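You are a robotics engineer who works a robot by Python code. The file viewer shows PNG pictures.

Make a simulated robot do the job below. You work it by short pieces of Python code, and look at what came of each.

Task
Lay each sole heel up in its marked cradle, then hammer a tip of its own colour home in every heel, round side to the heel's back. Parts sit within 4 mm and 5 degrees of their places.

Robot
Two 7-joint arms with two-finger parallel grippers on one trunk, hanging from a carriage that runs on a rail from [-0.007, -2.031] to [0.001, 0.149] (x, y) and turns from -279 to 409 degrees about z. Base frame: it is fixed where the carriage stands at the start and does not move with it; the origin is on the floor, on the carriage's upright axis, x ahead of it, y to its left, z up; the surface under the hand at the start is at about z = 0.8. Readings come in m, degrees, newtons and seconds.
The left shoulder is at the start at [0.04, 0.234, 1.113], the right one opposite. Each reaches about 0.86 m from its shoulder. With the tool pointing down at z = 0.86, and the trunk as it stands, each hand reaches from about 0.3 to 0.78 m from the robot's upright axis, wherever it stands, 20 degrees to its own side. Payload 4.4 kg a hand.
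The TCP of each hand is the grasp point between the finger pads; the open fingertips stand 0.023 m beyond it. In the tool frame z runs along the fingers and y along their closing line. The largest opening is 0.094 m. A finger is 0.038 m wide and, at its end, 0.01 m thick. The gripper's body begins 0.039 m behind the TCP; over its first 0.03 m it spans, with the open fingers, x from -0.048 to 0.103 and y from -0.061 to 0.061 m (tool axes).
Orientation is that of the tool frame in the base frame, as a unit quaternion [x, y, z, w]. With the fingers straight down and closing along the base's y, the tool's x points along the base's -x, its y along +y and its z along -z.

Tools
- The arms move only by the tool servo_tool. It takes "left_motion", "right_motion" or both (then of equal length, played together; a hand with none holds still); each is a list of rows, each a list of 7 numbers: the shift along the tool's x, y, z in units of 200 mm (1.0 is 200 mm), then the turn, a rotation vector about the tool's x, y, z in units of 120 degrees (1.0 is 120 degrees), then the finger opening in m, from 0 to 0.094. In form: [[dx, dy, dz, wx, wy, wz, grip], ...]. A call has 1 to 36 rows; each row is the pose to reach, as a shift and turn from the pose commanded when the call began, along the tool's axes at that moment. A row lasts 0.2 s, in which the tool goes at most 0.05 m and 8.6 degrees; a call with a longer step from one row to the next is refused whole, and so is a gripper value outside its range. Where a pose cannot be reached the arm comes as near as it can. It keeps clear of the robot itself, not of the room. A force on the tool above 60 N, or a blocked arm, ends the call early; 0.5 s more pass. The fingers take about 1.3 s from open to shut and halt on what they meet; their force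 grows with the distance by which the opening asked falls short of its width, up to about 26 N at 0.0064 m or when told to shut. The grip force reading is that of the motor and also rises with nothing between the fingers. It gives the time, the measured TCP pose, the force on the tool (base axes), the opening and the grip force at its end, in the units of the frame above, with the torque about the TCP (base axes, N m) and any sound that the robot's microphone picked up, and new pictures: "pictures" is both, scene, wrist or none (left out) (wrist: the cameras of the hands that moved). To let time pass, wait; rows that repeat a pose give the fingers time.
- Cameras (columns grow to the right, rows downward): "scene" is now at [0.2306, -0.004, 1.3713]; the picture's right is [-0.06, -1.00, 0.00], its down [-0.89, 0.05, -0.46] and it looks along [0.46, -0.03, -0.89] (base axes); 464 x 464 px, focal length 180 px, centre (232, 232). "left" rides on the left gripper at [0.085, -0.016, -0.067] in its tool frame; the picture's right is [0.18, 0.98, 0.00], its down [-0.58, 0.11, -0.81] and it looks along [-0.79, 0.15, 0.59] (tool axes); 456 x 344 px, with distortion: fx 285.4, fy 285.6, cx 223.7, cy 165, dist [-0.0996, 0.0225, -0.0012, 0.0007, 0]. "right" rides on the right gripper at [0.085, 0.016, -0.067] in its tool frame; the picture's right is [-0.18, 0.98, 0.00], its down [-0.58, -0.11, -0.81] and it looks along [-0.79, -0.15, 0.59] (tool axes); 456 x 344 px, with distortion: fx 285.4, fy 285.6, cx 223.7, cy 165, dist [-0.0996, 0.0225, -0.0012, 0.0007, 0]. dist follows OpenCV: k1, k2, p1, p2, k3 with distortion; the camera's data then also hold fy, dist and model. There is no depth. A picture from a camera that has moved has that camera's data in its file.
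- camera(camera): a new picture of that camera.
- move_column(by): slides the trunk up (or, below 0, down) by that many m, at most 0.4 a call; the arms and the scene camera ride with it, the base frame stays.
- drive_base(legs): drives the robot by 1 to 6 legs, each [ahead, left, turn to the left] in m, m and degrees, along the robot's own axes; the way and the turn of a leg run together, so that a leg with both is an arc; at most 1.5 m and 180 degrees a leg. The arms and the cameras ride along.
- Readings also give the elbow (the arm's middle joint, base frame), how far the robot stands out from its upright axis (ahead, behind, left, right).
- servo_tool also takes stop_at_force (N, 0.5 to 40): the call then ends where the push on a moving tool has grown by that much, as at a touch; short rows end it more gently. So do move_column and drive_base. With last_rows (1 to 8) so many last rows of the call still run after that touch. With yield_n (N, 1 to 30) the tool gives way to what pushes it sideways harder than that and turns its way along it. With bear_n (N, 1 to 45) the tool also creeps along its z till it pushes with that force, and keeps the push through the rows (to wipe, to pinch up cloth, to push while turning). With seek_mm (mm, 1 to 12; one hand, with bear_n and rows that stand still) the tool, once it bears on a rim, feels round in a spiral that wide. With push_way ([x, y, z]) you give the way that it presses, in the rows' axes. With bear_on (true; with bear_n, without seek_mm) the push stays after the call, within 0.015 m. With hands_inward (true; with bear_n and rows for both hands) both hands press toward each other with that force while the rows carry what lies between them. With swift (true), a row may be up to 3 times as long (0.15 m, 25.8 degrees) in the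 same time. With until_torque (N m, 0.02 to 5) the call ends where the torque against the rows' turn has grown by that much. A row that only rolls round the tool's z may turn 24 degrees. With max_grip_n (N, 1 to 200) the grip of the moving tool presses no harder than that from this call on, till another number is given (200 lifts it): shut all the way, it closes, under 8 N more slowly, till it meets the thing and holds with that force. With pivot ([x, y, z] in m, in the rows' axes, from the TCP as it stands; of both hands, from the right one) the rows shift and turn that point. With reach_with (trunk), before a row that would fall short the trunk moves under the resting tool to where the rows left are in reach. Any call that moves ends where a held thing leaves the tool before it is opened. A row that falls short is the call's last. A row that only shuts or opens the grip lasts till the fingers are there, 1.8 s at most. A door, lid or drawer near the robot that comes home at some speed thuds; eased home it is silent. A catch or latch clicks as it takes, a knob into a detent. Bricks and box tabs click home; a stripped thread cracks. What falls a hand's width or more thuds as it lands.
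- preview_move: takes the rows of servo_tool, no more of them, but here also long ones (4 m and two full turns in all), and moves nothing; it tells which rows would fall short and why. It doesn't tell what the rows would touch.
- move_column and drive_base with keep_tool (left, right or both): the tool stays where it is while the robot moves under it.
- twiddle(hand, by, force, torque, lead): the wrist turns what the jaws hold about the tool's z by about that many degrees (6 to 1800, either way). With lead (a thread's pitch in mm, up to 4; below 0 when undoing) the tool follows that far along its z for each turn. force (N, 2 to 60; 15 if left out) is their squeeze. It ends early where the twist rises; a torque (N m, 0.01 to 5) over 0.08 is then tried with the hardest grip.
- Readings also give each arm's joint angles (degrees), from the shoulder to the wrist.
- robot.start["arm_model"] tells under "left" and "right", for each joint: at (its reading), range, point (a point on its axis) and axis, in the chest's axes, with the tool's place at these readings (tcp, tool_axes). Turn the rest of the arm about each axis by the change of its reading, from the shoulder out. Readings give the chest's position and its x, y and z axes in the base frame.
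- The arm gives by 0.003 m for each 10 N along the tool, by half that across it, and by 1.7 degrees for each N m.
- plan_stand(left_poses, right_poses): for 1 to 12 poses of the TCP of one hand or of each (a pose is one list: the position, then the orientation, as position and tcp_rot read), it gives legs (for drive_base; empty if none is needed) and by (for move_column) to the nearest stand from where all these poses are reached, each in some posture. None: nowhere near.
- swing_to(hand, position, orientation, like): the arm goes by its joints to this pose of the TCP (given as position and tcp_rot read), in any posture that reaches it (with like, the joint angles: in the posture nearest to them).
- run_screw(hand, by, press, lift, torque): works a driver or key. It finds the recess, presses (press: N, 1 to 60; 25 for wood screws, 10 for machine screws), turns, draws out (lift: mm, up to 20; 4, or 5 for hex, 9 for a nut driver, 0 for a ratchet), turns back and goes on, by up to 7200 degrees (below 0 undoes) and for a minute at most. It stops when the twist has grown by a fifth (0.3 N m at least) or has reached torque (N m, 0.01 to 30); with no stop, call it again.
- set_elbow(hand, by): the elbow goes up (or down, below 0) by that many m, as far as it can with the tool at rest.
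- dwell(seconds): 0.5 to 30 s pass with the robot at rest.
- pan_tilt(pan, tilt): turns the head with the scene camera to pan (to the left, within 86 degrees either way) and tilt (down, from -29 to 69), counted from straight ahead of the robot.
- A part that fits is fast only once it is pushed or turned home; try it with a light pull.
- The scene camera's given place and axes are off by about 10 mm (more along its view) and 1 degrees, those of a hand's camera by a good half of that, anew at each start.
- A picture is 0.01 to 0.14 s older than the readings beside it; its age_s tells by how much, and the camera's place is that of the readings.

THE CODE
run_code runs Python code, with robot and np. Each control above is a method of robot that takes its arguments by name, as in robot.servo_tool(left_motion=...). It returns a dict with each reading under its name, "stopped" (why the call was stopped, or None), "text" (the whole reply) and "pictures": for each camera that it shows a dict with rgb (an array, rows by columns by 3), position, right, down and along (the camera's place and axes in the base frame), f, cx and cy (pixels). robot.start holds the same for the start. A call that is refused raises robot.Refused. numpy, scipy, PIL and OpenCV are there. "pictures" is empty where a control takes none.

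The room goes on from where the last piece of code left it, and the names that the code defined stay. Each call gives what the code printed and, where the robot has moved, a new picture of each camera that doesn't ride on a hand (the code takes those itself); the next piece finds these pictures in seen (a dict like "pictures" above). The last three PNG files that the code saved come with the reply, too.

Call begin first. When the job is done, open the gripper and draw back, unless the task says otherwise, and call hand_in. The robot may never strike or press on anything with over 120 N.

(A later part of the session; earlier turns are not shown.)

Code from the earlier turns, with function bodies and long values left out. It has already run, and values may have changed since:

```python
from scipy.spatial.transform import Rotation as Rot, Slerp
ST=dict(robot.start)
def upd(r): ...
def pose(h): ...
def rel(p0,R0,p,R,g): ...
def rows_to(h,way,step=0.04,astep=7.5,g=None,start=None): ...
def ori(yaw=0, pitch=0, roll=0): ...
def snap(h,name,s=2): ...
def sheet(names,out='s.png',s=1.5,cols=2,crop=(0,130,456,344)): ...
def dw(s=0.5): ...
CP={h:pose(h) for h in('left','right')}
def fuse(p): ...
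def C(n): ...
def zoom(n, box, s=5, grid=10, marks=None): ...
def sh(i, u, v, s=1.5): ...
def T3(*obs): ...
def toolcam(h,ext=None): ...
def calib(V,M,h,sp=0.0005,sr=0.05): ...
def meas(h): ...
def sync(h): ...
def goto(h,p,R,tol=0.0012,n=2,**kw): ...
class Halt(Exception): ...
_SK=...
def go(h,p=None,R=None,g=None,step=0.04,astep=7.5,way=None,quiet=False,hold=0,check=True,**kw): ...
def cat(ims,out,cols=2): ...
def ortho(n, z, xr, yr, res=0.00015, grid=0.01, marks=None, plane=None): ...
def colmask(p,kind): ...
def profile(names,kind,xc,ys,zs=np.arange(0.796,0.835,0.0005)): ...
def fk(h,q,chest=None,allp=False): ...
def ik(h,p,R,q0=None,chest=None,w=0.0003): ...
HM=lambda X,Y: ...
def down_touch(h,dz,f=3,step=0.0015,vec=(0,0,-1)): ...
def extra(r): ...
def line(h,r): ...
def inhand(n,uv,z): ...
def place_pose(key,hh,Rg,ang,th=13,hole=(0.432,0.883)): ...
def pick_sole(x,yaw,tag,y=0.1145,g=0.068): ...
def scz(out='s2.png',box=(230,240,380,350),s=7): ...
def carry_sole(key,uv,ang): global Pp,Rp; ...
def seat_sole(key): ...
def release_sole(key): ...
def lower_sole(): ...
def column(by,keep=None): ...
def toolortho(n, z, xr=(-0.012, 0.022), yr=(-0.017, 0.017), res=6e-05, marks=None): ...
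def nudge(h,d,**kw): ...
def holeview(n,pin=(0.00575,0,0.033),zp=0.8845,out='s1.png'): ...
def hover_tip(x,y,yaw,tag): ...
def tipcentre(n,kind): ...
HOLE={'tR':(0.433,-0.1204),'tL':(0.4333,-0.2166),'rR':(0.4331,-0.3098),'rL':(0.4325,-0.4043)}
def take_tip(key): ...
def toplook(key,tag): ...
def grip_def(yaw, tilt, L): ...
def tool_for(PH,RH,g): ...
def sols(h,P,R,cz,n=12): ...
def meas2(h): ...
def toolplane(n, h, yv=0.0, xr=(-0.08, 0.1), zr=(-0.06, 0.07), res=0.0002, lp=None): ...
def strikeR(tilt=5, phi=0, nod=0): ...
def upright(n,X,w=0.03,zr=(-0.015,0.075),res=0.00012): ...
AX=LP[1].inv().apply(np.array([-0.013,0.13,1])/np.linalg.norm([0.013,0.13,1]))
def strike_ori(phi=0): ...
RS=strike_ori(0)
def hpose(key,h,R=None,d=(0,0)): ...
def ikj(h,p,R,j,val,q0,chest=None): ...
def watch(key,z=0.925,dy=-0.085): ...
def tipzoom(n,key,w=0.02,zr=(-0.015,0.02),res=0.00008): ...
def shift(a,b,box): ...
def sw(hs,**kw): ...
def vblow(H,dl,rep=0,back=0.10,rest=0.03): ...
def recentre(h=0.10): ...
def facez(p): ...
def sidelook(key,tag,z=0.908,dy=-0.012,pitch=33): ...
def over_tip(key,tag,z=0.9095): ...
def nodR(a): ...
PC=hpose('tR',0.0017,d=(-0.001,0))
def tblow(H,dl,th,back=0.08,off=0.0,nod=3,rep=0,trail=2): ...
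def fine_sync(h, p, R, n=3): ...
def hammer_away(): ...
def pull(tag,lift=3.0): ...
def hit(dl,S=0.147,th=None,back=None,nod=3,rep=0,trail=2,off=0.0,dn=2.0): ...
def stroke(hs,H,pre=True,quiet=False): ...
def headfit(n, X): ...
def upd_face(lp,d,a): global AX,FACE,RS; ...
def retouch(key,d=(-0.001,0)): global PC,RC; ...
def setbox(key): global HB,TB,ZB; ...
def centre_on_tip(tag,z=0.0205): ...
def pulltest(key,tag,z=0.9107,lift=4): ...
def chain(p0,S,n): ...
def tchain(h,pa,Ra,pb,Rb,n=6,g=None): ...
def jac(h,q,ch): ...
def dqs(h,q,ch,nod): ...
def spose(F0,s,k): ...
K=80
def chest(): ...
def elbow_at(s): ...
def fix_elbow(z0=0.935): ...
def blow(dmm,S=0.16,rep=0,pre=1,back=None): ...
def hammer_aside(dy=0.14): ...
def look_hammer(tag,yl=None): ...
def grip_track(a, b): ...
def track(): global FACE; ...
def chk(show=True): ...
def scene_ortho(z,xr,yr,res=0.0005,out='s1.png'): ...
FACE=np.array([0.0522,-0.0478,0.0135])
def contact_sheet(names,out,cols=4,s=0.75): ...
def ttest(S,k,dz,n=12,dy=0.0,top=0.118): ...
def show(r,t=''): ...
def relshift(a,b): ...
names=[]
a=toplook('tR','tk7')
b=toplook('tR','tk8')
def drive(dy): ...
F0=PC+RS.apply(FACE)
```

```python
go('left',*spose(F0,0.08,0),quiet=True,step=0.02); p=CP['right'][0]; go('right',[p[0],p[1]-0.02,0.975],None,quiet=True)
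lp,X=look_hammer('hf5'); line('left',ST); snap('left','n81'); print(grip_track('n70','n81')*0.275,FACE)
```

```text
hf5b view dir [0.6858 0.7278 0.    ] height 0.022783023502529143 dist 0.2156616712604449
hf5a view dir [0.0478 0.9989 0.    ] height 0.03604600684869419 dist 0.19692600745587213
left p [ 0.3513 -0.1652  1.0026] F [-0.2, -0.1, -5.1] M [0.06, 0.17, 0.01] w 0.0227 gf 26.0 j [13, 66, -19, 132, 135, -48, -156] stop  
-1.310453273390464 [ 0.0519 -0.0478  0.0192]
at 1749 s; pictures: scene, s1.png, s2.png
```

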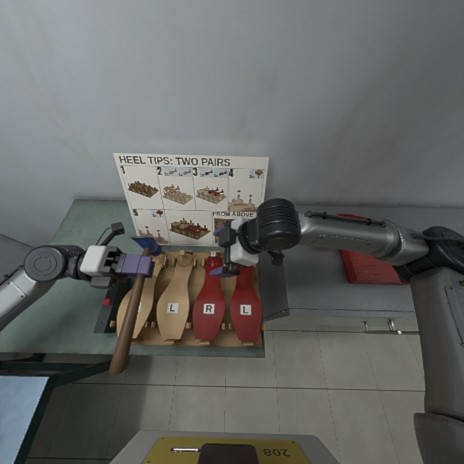

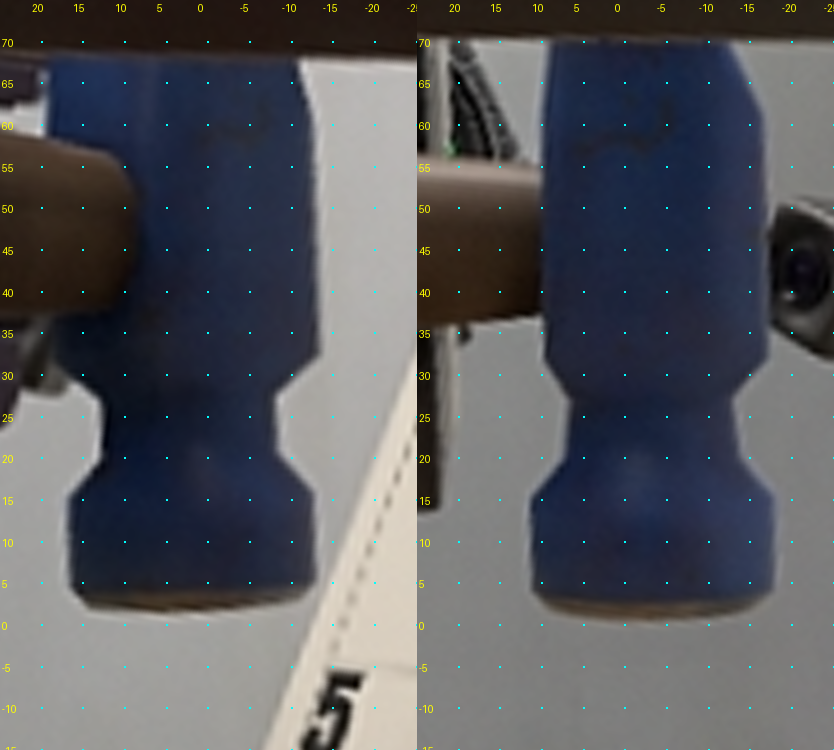

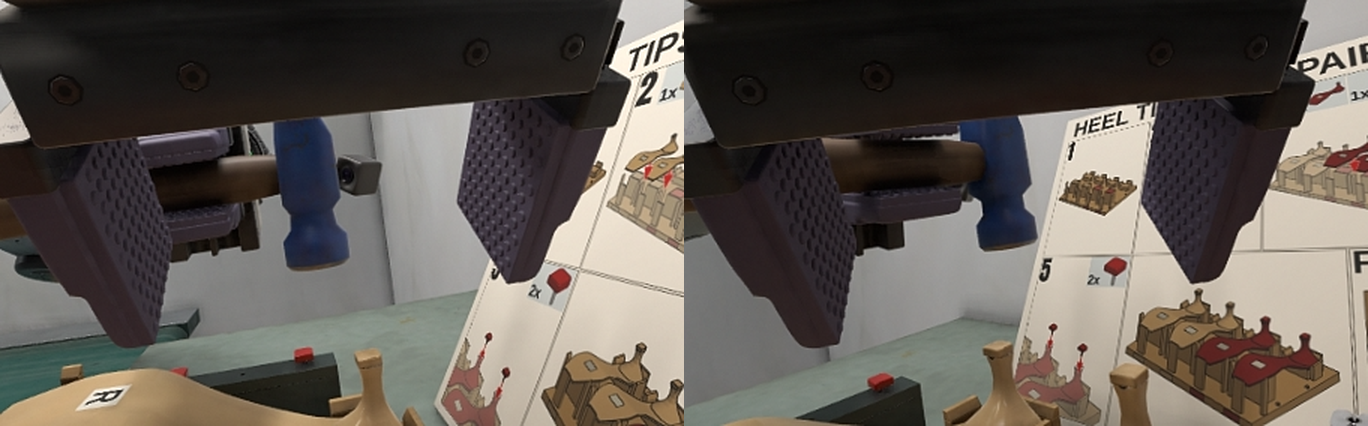

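```python
upd_face(lp,(3.5,6.5,1.3),(0.007,0.035)); FZ=(FACE.copy(),'n81')
go('left',hpose('tL',0.04),RS,quiet=True,step=0.015); fix_elbow(0.95)
watch('tL')
f=retouch('tL',d=(0.001,0.0)); F0=PC+RS.apply(FACE); snap('right','w16')
cat([upright('w16',np.array([*HOLE['tL'],0.889]),0.025,(-0.02,0.04),0.0001)],'s3.png')
go('left',*spose(F0,0.03,K),quiet=True,step=0.01); K=110
go('left',*spose(F0,0.118,K),quiet=True,step=0.02); dw(); snap('left','n82'); snap('right','s82'); REF='s82'; LREF='n82'; BN=[82,82]; setbox('tL')
def blow(dmm,S=0.164,rep=0,pre=1,back=None):
    assert 0<=dmm<=60 and S<=0.17
    dl=dmm*1e-3; top=S*pre-dl; back=S-dl if back is None else back
    fix_elbow(0.945)
    go('left',*spose(F0,top,K),quiet=True,check=False,step=0.02,hold=2)
    p0,R0=CP['left']; f=lambda s:rel(p0,R0,*spose(F0,s,K),0.0)
    e0=(np.array(ST['left_position'])-p0)*1e3
    seq=[top-S*(i+1) for i in range(pre)]+[-dl]*rep+[back]
    rows=[f(s) for s in seq]+[f(back)]*2
    t0=ST['time']; r=upd(robot.servo_tool(left_motion=rows,swift=True))
    CP['left']=pose('left') if r['stopped'] else spose(F0,back,K)
    print('dl',dmm,'start',e0.round(1),'end',((np.array(r['left_position'])-spose(F0,back,K)[0])*1e3).round(1),'dt',round(r['time']-t0,1),'F',r['left_ft_force'],'w',r['left_grip_width'],'j',np.round(r['left_joint angles']).astype(int).tolist(),[l for l in r['text'].split('\n') if not l.startswith(_SK)])
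    return r
for d in (42,44,44):
    r=blow(d); chk()
    if r['stopped']: break
```

```text
[ 0.0554 -0.0476  0.0125] [ 0.0294  0.9804 -0.1946] [ 0.006  -0.9809 -0.1946]
sync [-0.2 -0.1 -0.2] [-0.36 -0.03  0.29]
left p [ 0.3773 -0.214   0.9368] F [0.5, 0.0, -4.0] M [0.04, 0.07, 0.02] w 0.0227 gf 26.1 j [26, 60, -41, 126, 126, -42, -158] stop stopped in row 12 (left hand): the force on the tool changed by as much as was asked; the  
contact face [ 0.4352 -0.2166  0.8895] off mm [ 1.9 -0. ] rot [ 0.2 -0.1 -0.2]
w16 view dir [0.1335 0.991  0.    ] height 0.05802587144420346 dist 0.19589562839366598
dl 42 start [ 1.6 -0.7 -1.3] end [-9.4  2.1 -2.4] dt 1.4 F [0.0, -0.7, -4.7] w 0.0227 j [34, 65, -34, 136, 125, -39, -152] []
    s83 tip [-0.23, 0.05] heel [-0.22, 0.05] grip px 7.26 total mm 2.0
dl 44 start [-5.3  2.3 -2.5] end [ 2.4 -7.2 -1.9] dt 1.5 F [-0.3, -0.8, -4.4] w 0.0227 j [36, 61, -36, 134, 121, -40, -149] []
    s84 tip [-0.02, 0.03] heel [0.09, -0.02] grip px 12.09 total mm 5.3
dl 44 start [ 1.5 -6.  -1.8] end [3.5 1.4 1.9] dt 1.3 F [0.3, -0.5, -4.4] w 0.0228 j [37, 62, -36, 134, 123, -40, -149] []
    s85 tip [0.56, -0.69] heel [0.49, -0.57] grip px 5.65 total mm 6.9
at 1771 s; pictures: scene, s3.png, s2.png, s1.png
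```

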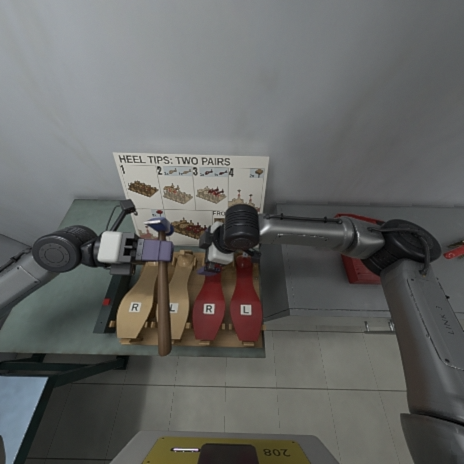

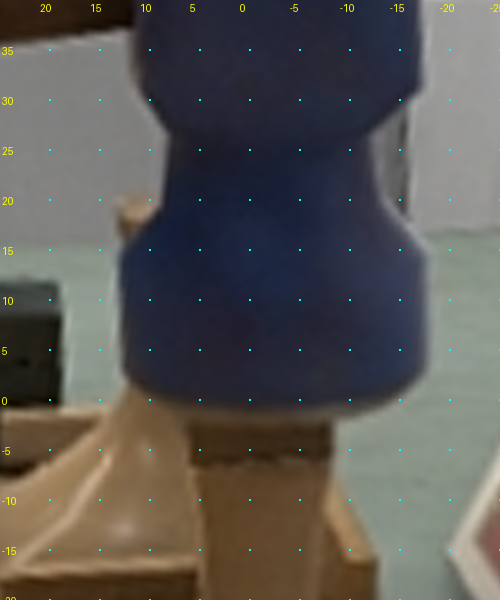

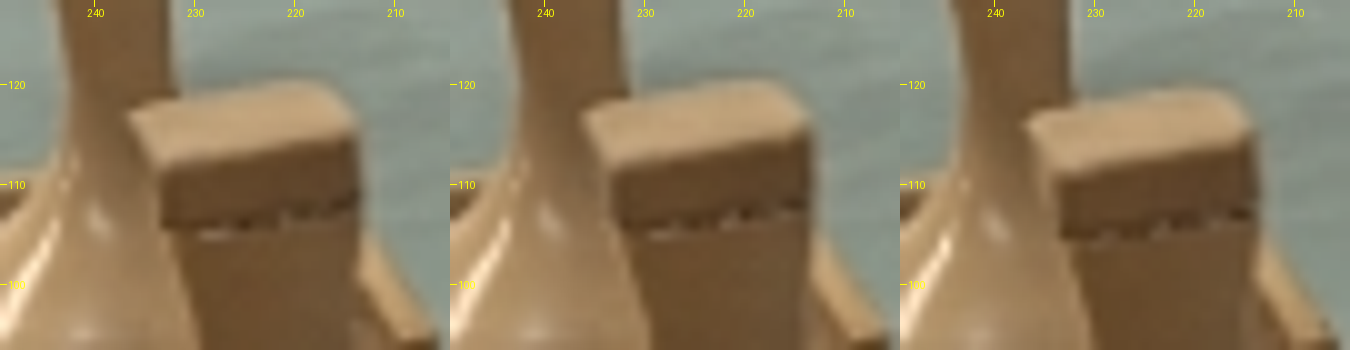

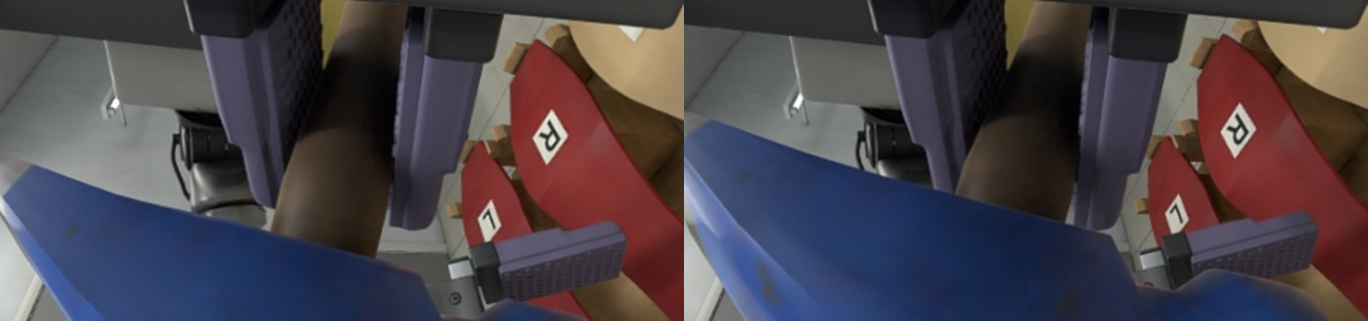

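```python
hammer_aside()
p=CP['right'][0]; go('right',[p[0],p[1],0.975],None,quiet=True); go('right',[0.42,-0.26,0.975],ori(20,0),g=0.06,quiet=True)
a=toplook('tL','tk9')
pulltest('tL','y15')
b=toplook('tL','tk10'); cat([a,b],'s2.png')
```

```text
left p [ 0.3637 -0.0734  1.0193] F [-0.9, -0.2, -5.0] M [0.0, 0.19, 0.0] w 0.0228 gf 26.1 j [0, 63, 6, 122, 139, -68, -156] stop  
[0.0774, 0.2057, 0.9567]
sync [-0.8 -0.5  3.6] [ 0.33  0.2  -0.06]
[ 0.4371 -0.2159  0.9097] -0.4499999999999993 14.9
(np.float64(-0.1999999999999993), np.float64(15.0))
right p [ 0.4364 -0.2159  0.9102] F [-0.8, -1.0, -0.2] M [0.02, 0.01, -0.02] w 0.0144 gf 7.4 j [84, -4, -91, 86, 84, -89, 90] stop  
right p [ 0.436  -0.2158  0.9153] F [-0.1, 0.7, -0.1] M [0.03, -0.07, 0.02] w 0.0144 gf 8.0 j [85, -4, -91, 86, 85, -89, 90] stop
at 1801 s; pictures: scene, s1.png, s2.png
```

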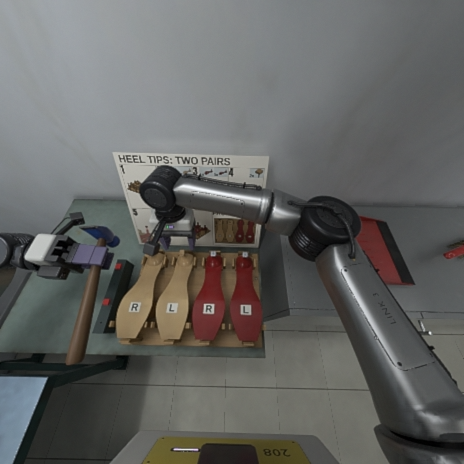

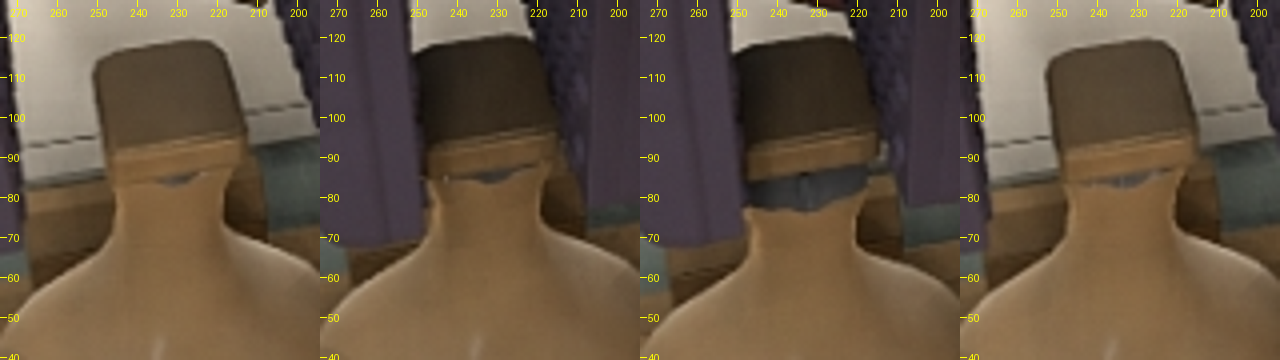

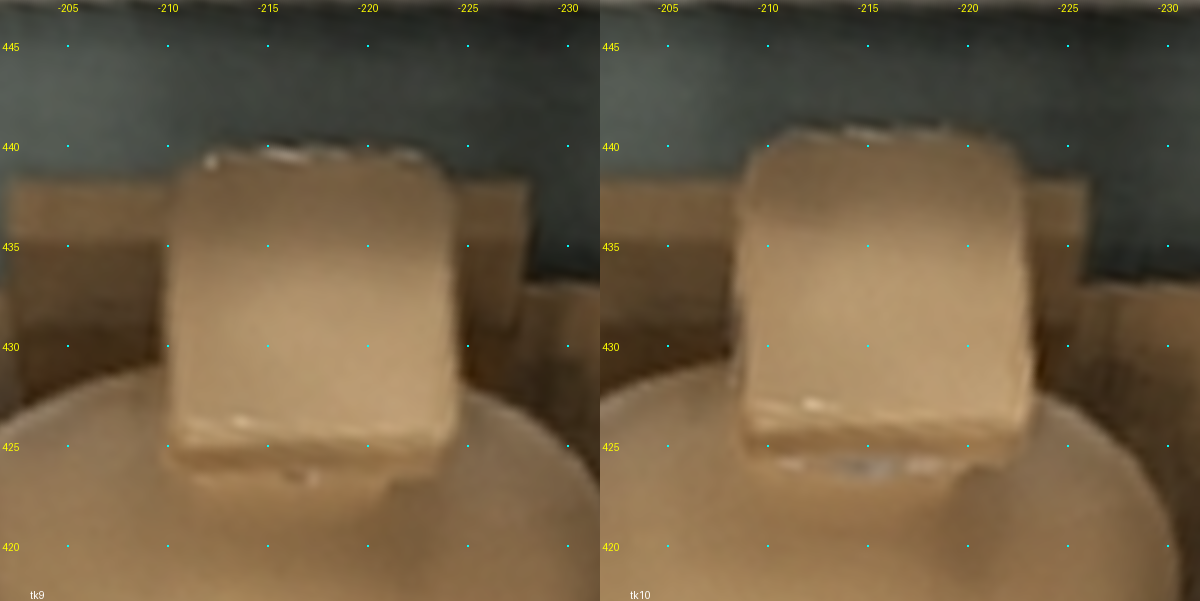

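```python
HOLE['tL']=(0.4333,-0.2160)
x,y=HOLE['tL']; R=ori(0,0)
go('right',[x,y,0.945],R,g=0.0,max_grip_n=200,quiet=True); go('right',None,None,g=0.0,quiet=True); dw(0.8)
fine_sync('right',[x,y,0.921],R)
r=down_touch('right',0.013,f=3,step=0.001)
for i in range(4):
    nudge('right',(0,0,-4.0),step=0.002); r=dw(0.5); print(r['right_position'],r['right_ft_force'],r['right_grip_width'],extra(r))
    if r['right_ft_force'][2]>34: break
go('right',[x,y,0.94],R,step=0.005,quiet=True,check=False)
go('right',None,None,g=0.03,quiet=True)
pulltest('tL','y16')
```

```text
sync [ 0.1 -1.2 -0.8] [ 0.21  0.07 -0.04]
right p [ 0.4339 -0.2138  0.9131] F [-0.1, 0.3, 0.8] M [0.0, 0.02, -0.02] w 0.0 gf 18.6 j [85, -4, -91, 87, 85, -89, 91] stop stopped in row 10 (right hand): the force on the tool changed by as much as was asked; the 
[0.4335, -0.2143, 0.913] [-0.3, -1.0, 6.1] 0.0 []
[0.433, -0.2156, 0.9133] [-1.2, -0.7, 15.8] 0.0 []
[0.4331, -0.2154, 0.9132] [-3.6, -3.6, 24.7] 0.0 []
[0.433, -0.2152, 0.9131] [-2.5, -3.5, 32.5] 0.0 []
sync [-1.  -1.3  0.9] [-0.5   0.03  0.07]
[ 0.4374 -0.2164  0.9114] 0.75 14.7
(np.float64(-1.1000000000000014), np.float64(14.8))
right p [ 0.4375 -0.2143  0.911 ] F [-0.8, -0.1, 0.8] M [0.03, -0.01, -0.01] w 0.0145 gf 6.0 j [83, -4, -91, 86, 84, -89, 90] stop  
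right p [ 0.4376 -0.2158  0.9148] F [0.0, 1.0, -0.6] M [0.01, 0.0, 0.0] w 0.0145 gf 6.4 j [84, -4, -90, 86, 84, -90, 90] stop
at 1836 s; pictures: scene, s1.png
```

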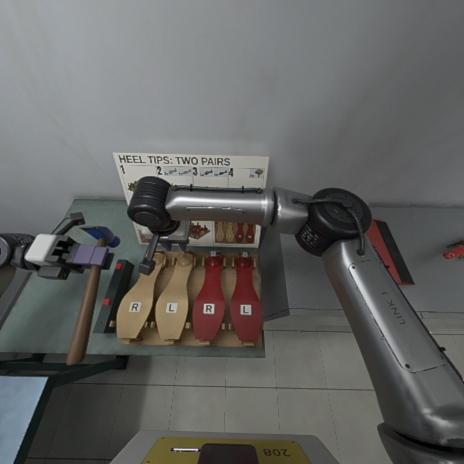

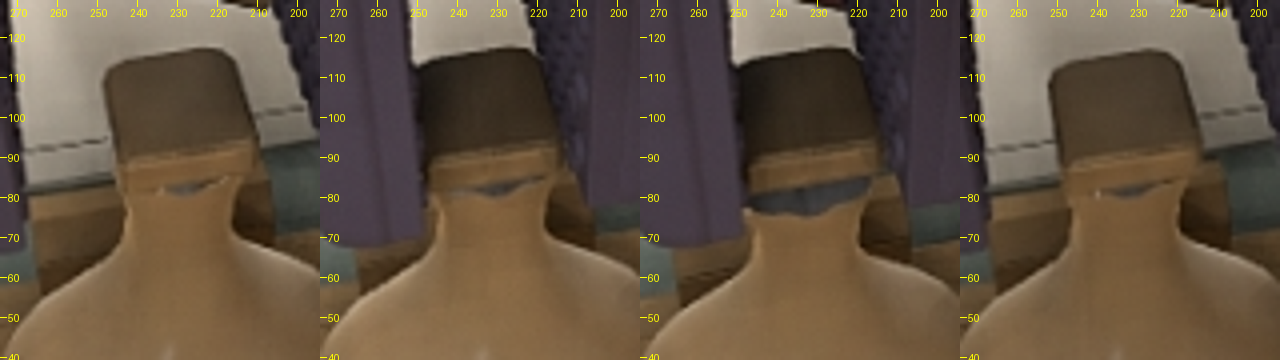

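```python
go('right',[0.42,-0.25,1.0],ori(0,0),g=0.05,quiet=True); go('right',[0.38,-0.58,1.0],ori(20,0),quiet=True)
go('left',[0.365,-0.22,1.03],RS,quiet=True,step=0.02); fix_elbow(0.95); line('left',ST); print(ST['left_elbow'])
column(1.26-ST['chest position'][2])
drive(-ST['chest position'][1])
line('left',ST); line('right',ST)
ch=chest(); y=HOLE['tR'][1]
for h,p,R in (('right',[0.223,y,0.945],ori(0,0)),('right',[0.223,y,0.945],ori(0,12)),('right',[0.223,y,1.0],ori(0,0)),('left',[0.423,y,0.98],ori(180,0)),('left',[0.386,y,1.07],ori(180,0))):
    q,e1,e2=ik(h,np.array(p),R,chest=ch); print(h,p,q.round(),round(e1,2),round(e2,2))
    print('   ',robot.preview_move(**{h+'_motion':rows_to(h,[(p,R)],0.04,7.5,start=CP[h])})['text'][:250])
```

```text
left p [ 0.3636 -0.2197  1.0279] F [-0.2, -0.2, -4.8] M [0.0, 0.2, -0.04] w 0.0223 gf 25.7 j [38, 64, -41, 134, 127, -40, -143] stop  
[0.1731, 0.1967, 0.987]
[-0.0015, -0.3624, 1.2575] []
left p [ 0.3623 -0.2198  1.167 ] F [0.4, -0.1, -5.1] M [-0.02, 0.23, -0.02] w 0.0223 gf 25.7 j [38, 64, -41, 134, 127, -40, -143] stop  
right p [ 0.3773 -0.579   1.1381] F [0.5, -0.8, 0.0] M [0.01, 0.05, -0.03] w 0.0496 gf 0.0 j [89, 55, -80, 132, 95, -97, 58] stop  
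[-0.0031, -0.0047, -0.6] [-0.0002, -0.0075, 1.2568] None []
left p [0.3658 0.1346 1.1681] F [0.3, -0.6, -4.7] M [0.01, 0.18, 0.02] w 0.0223 gf 26.3 j [38, 64, -41, 134, 127, -40, -143] stop  
right p [ 0.3754 -0.2256  1.1384] F [0.0, -0.4, -0.3] M [-0.01, -0.01, 0.02] w 0.0496 gf 0.1 j [89, 55, -80, 132, 95, -97, 58] stop  
right [0.223, -0.1204, 0.945] [  81.   28. -119.  144.   61.  -78.  120.] 4.13 3.34
    right hand would fall short: row 4, 5, 6, 7 (row 4: joint 4 at its end (1 is at the shoulder); short by 0.02 m and 1.0 degrees; the last pose is in reach with the trunk moved by 0.05 m; with reach_with the robot looks for a place from which the rows 
right [0.223, -0.1204, 0.945] [  81.   22. -122.  144.   56.  -86.  129.] 12.1 9.32
    right hand would fall short: row 3, 4, 5, 6, 7 (row 3: joint 4 at its end (1 is at the shoulder); short by 0.016 m and 1.0 degrees; the last pose is in reach with the trunk moved by 0.05 m; with reach_with the robot looks for a place from which the r
right [0.223, -0.1204, 1.0] [  89.   27. -113.  144.   80.  -78.  117.] 11.15 10.16
    right hand would fall short: row 3, 4, 5, 6 (row 3: joint 4 at its end (1 is at the shoulder); short by 0.008 m and 1.0 degrees; the last pose is in reach with the trunk moved by 0.1 m; with reach_with the robot looks for a place from which the rows 
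left [0.423, -0.1204, 0.98] [ 73.   2. -89.  93.  73. -91. -89.] 0.0 0.0
    every row is in reach
left [0.386, -0.1204, 1.07] [ 83.   2. -87. 102.  84. -94. -79.] 0.0 0.0
    every row is in reach
at 1849 s; pictures: scene
```

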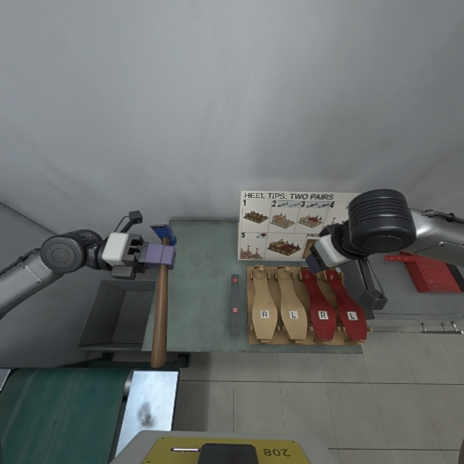

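```python
drive(-0.07); ch=chest()
for h,p,R in (('right',[0.223,y,0.945],ori(0,0)),('right',[0.223,y,0.945],ori(0,10)),('right',[0.223,y,1.0],ori(0,0)),('left',[0.423,y,0.98],ori(180,0)),('left',hpose('tR',0.0),RS)):
    q,e1,e2=ik(h,np.array(p),R,chest=ch); print(h,p,q.round(),round(e1,2),round(e2,2))
    print('   ',robot.preview_move(**{h+'_motion':rows_to(h,[(p,R)],0.04,7.5,start=CP[h])})['text'][:250])
```

```text
[-0.0011, -0.0781, -0.8] [-0.0004, -0.0754, 1.257] None []
right [0.223, -0.1204, 0.945] [  57.   22.  -95.  139.   56. -102.  115.] 0.0 0.0
    every row is in reach
right [0.223, -0.1204, 0.945] [  54.   20.  -97.  142.   44. -109.  116.] 0.0 0.0
    right hand would fall short: row 4, 5, 6, 7, 8 (row 4: joint 4 at its end (1 is at the shoulder); short by 0.015 m and 1.0 degrees; another posture of the arm reaches the last pose; with reach_with the robot looks for a place from which the rows are 
right [0.223, -0.1204, 1.0] [  65.   19.  -92.  143.   67. -103.  121.] 0.0 0.0
    right hand would fall short: row 5, 6 (row 5: joint 4 at its end (1 is at the shoulder); short by 0.031 m and 2.0 degrees; another posture of the arm reaches the last pose; with reach_with the robot looks for a place from which the rows are in reach)
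left [0.423, -0.1204, 0.98] [ 70.  13. -86. 103.  71. -94. -90.] 0.0 0.0
    every row is in reach
left [ 0.3762 -0.1241  0.9351] [  30.   31.  -65.  109.   98.  -28. -152.] 0.0 0.0
    every row is in reach
at 1851 s; pictures: scene
```

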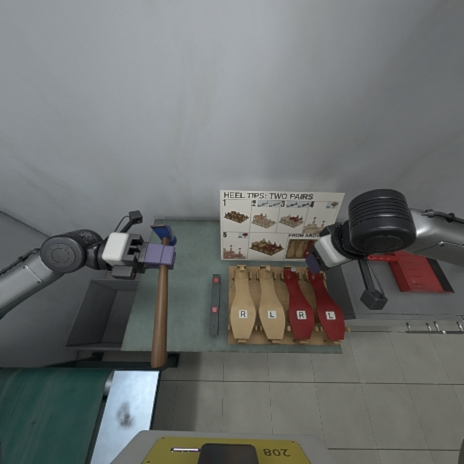

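```python
column(0.04)
go('right',[0.36,-0.36,1.05],ori(10,0),quiet=True)
go('left',way=[([0.37,-0.05,1.10],RS),(hpose('tR',0.08),RS)],quiet=True,step=0.025); line('left',ST); print(ST['left_elbow'])
go('right',[0.42,-0.27,0.985],ori(90,30),g=0.094,quiet=True)
lp,X=look_hammer('hf6',yl=-0.06); snap('left','n86'); print(FACE)
scene_ortho(1.0,(0.13,0.47),(-0.2,0.06),0.0004,'s3.png')
```

```text
[-0.0003, -0.0772, 1.2955] []
left p [0.3653 0.0652 1.2062] F [0.9, 0.5, -3.8] M [-0.01, 0.21, -0.02] w 0.0223 gf 26.3 j [38, 64, -41, 134, 128, -40, -143] stop  
right p [ 0.3772 -0.2947  1.1787] F [0.1, -0.1, 0.0] M [-0.01, -0.02, -0.01] w 0.0496 gf 0.2 j [89, 55, -80, 132, 96, -97, 58] stop  
left p [ 0.3774 -0.1269  1.0158] F [-0.7, 0.8, -4.5] M [-0.02, 0.18, 0.01] w 0.0223 gf 26.1 j [35, 33, -67, 114, 92, -26, -140] stop  
[0.2444, 0.3328, 1.034]
hf6b view dir [0.6609 0.7505 0.    ] height 0.019012296686198304 dist 0.23093513434545435
hf6a view dir [0.0557 0.9984 0.    ] height 0.033561486624556824 dist 0.21432469596029394
[ 0.0554 -0.0476  0.0057]
at 1868 s; pictures: scene, s1.png, s2.png, s3.png
```

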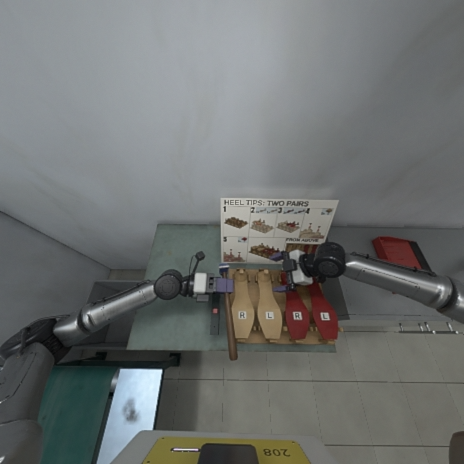

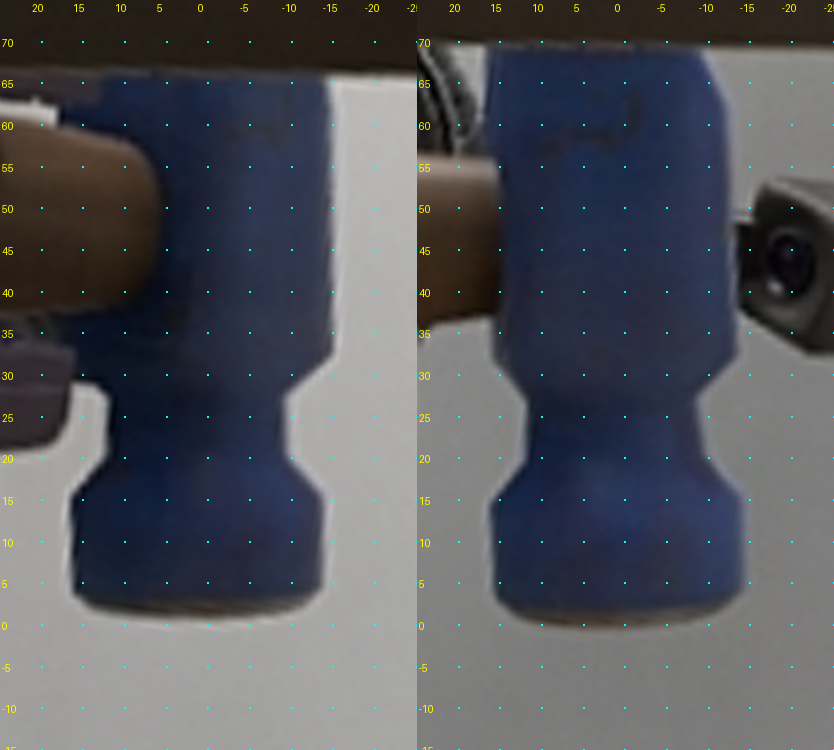

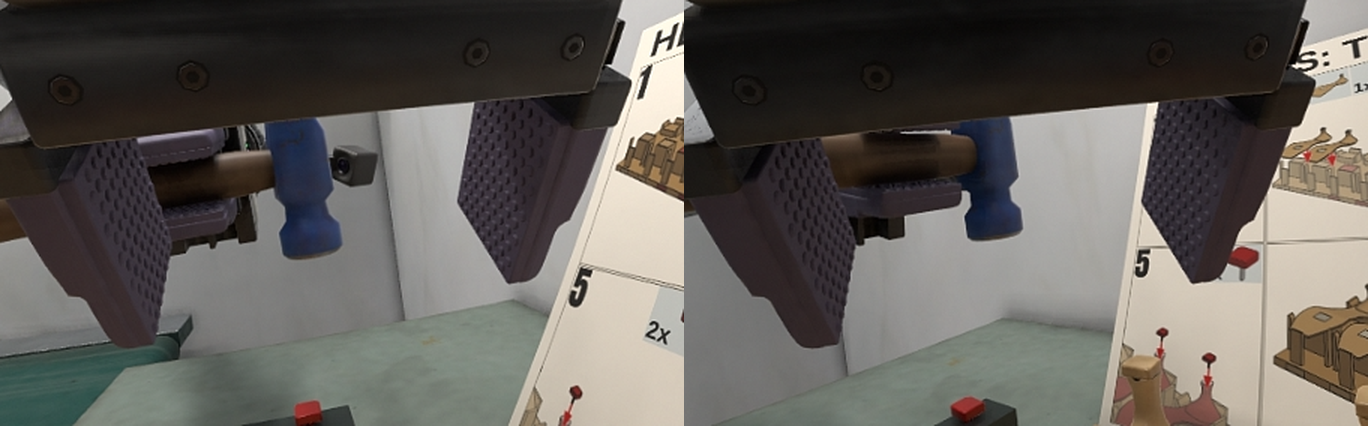

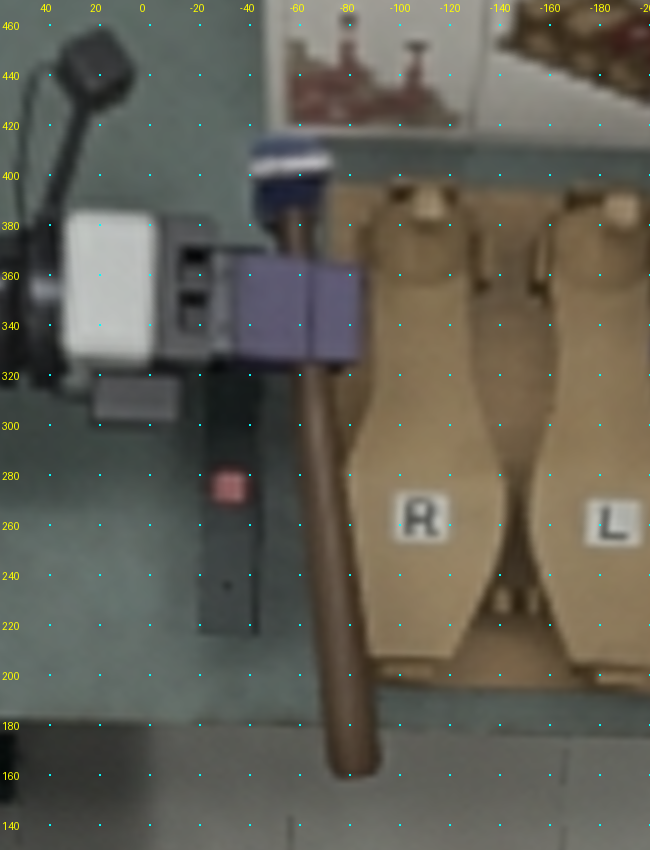

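```python
upd_face(lp,(-1.0,0.5,0.7),(-0.012,0.0)); RS=Rot.from_euler('z',-6.5,degrees=True)*RS
go('left',hpose('tR',0.04),RS,quiet=True,step=0.015); watch('tR')
f=retouch('tR',d=(0.0,0.0)); snap('right','w17'); line('left',ST); print(ST['left_elbow'])
cat([upright('w17',np.array([*HOLE['tR'],0.889]),0.025,(-0.02,0.04),0.0001)],'s3.png')
go('right',[0.41,-0.22,0.98],None,quiet=True); go('right',[0.30,-0.22,0.995],ori(30,0),g=0.05,quiet=True)
go('right',[0.235,y,0.99],ori(0,0),quiet=True,step=0.02); fine_sync('right',[0.228,y,0.982],ori(0,0)); snap('right','th0'); line('right',ST)
sheet(['th0'],'s2.png',s=2.5,crop=(0,60,456,344))
ortho('th0',0.937,(0.18,0.36),(y-0.05,y+0.05),0.0002,grid=0.01).save('s1.png')
```

```text
[ 0.0544 -0.047   0.005 ] [ 0.018   0.9796 -0.2002] [ 0.0037 -0.9798 -0.2002]
sync [0.8 0.9 3.1] [0.24 0.15 0.1 ]
left p [ 0.3763 -0.1202  0.9347] F [0.2, 0.5, -3.4] M [0.02, 0.09, 0.01] w 0.0223 gf 25.9 j [27, 28, -62, 101, 110, -38, -168] stop stopped in row 8 (left hand): the force on the tool changed by as much as was asked; the c 
contact face [ 0.4315 -0.1216  0.8891] off mm [-1.5 -1.2] rot [-0.3 -0.2  0.2]
left p [ 0.3763 -0.1203  0.9348] F [0.1, 0.3, -4.0] M [-0.02, 0.12, 0.02] w 0.0223 gf 26.0 j [27, 28, -62, 101, 110, -38, -168] stop  
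[0.215, 0.3104, 0.9983]
w17 view dir [0.1358 0.9907 0.    ] height 0.05593618144687351 dist 0.1953855500577497
sync [-1.9 -0.7  1.3] [ 0.17 -0.04  0.12]
right p [ 0.2266 -0.1212  0.9835] F [0.1, -0.3, -0.2] M [0.0, 0.0, 0.03] w 0.0498 gf 0.1 j [58, 22, -96, 139, 56, -100, 114] stop
at 1888 s; pictures: scene, s3.png, s2.png, s1.png
```

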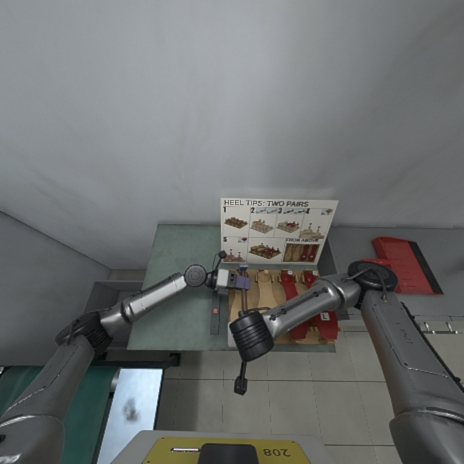

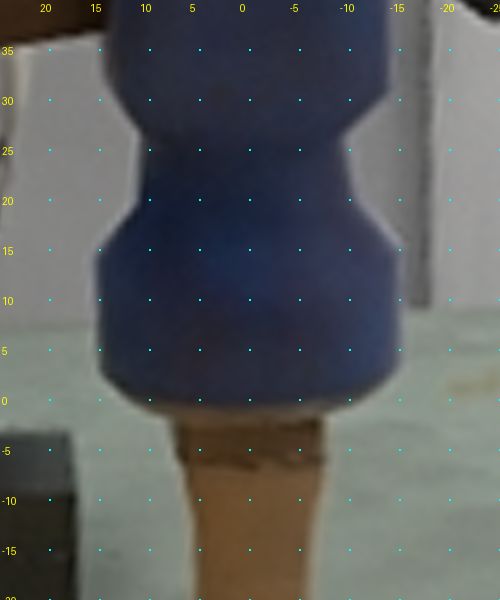

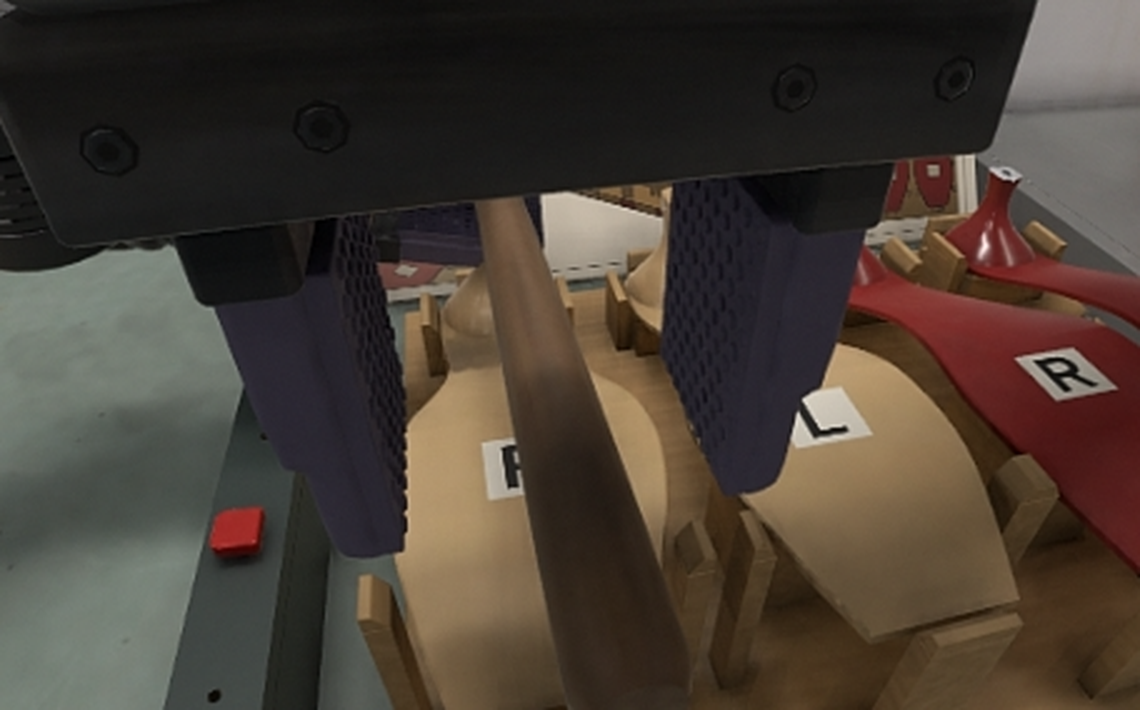

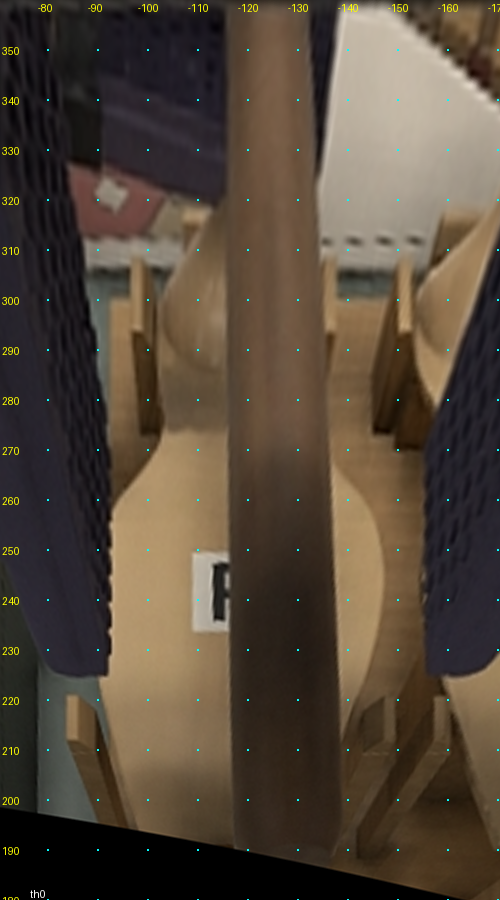

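```python
RT=ori(1.6,0); PT=np.array([0.222,-0.1275,0.940])
go('right',PT+[0,0,0.02],RT,quiet=True,step=0.008); fine_sync('right',PT+[0,0,0.012],RT)
r=go('right',PT,RT,step=0.003,stop_at_force=4); dw(); snap('right','th1')
go('right',None,None,g=0.0,max_grip_n=200,quiet=True); r=dw(1.0); line('right',r); line('left',r); snap('right','th2'); snap('left','th2l')
assert 0.018<r['right_grip_width']<0.024
go('left',None,None,g=0.032,quiet=True); r=dw(1.0); line('right',r); line('left',r); snap('right','th3'); snap('left','th3l')
sheet(['th1','th3','th2l','th3l'],'s2.png',crop=(0,60,456,344))
```

```text
sync [-0.   0.2 -0.1] [ 0.16 -0.08 -0.53]
right p [ 0.2208 -0.1257  0.9405] F [-0.6, -0.3, 0.6] M [-0.01, -0.01, -0.01] w 0.0498 gf 0.1 j [55, 24, -101, 135, 50, -96, 110] stop  
right p [ 0.2211 -0.1258  0.9404] F [-0.2, -0.2, 0.3] M [0.0, 0.01, -0.06] w 0.0222 gf 25.5 j [55, 24, -101, 135, 50, -96, 110] stop  
left p [ 0.3763 -0.1202  0.9348] F [-0.4, 0.5, -4.6] M [-0.02, 0.12, 0.0] w 0.0223 gf 26.1 j [27, 28, -62, 101, 110, -38, -168] stop  
right p [ 0.2213 -0.1258  0.9403] F [0.1, -0.3, -0.1] M [-0.03, -0.04, -0.04] w 0.0222 gf 25.4 j [55, 24, -101, 135, 50, -96, 110] stop  
left p [ 0.3764 -0.1204  0.9348] F [0.2, 0.7, -0.2] M [0.0, 0.0, -0.01] w 0.0315 gf 0.1 j [27, 28, -62, 100, 110, -38, -169] stop
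at 1899 s; pictures: scene, s2.png
```

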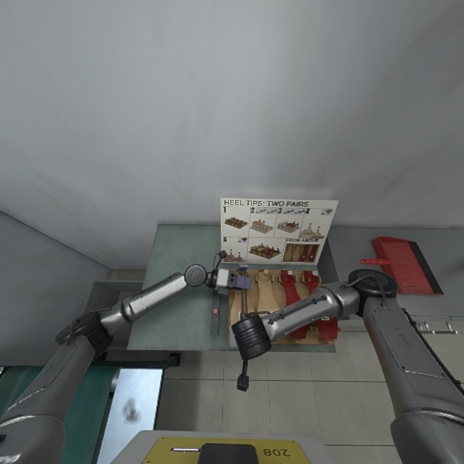

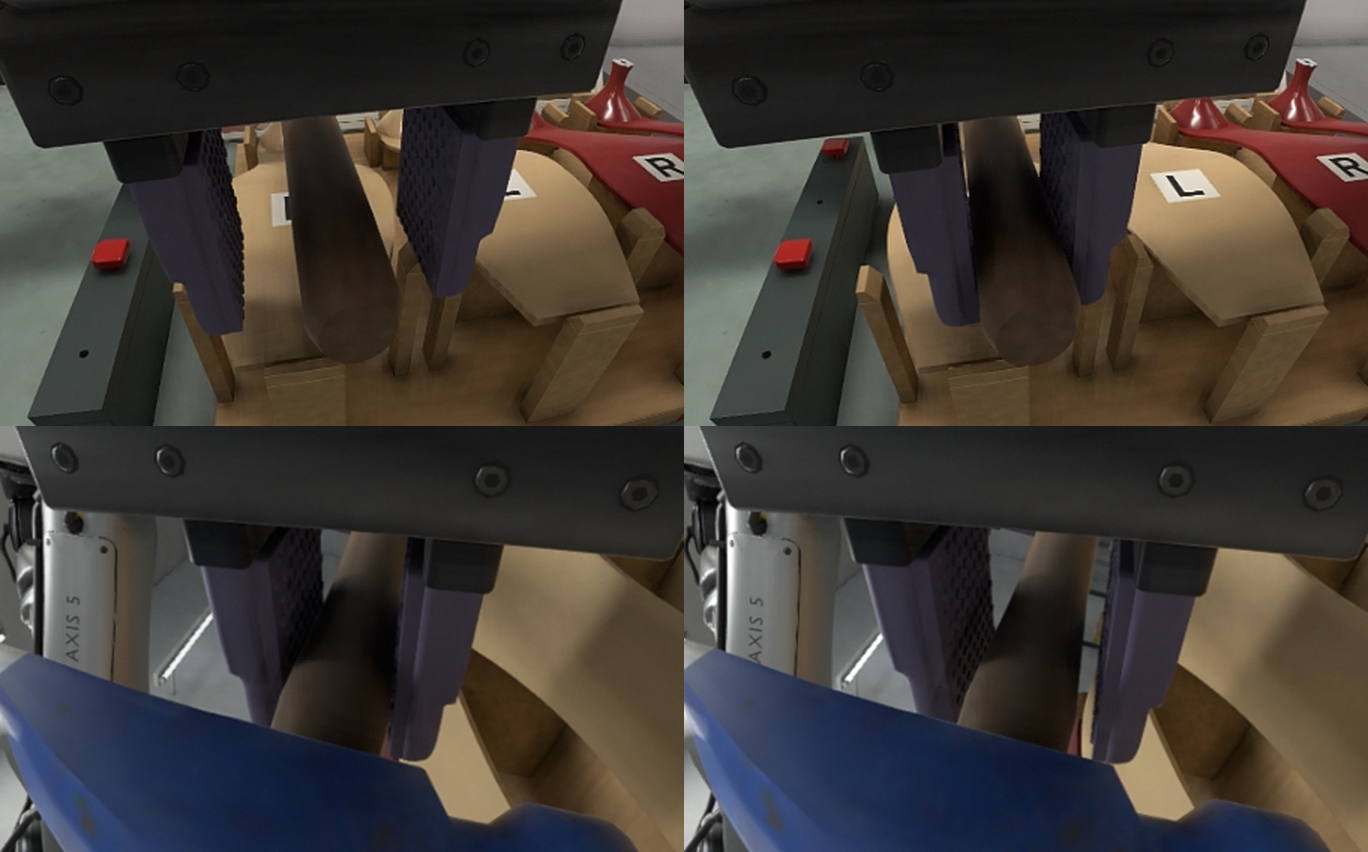

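```python
GRIP_RS=(CP['left'][0].copy(),CP['left'][1],FACE.copy(),AX.copy())
p,R=CP['left']; go('left',p+R.apply([0,0,-0.045]),R,g=0.036,step=0.004,stop_at_force=3,quiet=True); dw(); snap('left','th4l')
go('left',[0.385,-0.03,0.985],R,g=0.05,quiet=True,step=0.02); dw(); snap('left','th5l')
RLT=ori(181.6,0); PP=np.array([0.423,-0.1215,0.980])
go('left',[0.40,-0.03,1.05],RLT,quiet=True); go('left',PP+[0,0,0.06],RLT,quiet=True,step=0.02); fine_sync('left',PP+[0,0,0.042],RLT); snap('left','th6l'); line('left',ST); line('right',ST)
sheet(['th4l','th5l','th6l'],'s2.png',crop=(0,60,456,344))
```

```text
sync [-1.4  0.   0.4] [-0.15 -0.19  0.04]
left p [ 0.4222 -0.1221  1.0214] F [-0.1, 0.8, -0.7] M [-0.03, -0.05, 0.03] w 0.0504 gf 0.0 j [69, 13, -85, 104, 70, -94, -88] stop  
right p [ 0.2213 -0.1258  0.9404] F [-0.1, -0.5, -0.5] M [-0.02, 0.01, -0.07] w 0.0222 gf 26.2 j [55, 23, -102, 135, 50, -96, 110] stop
at 1912 s; pictures: scene, s2.png
```

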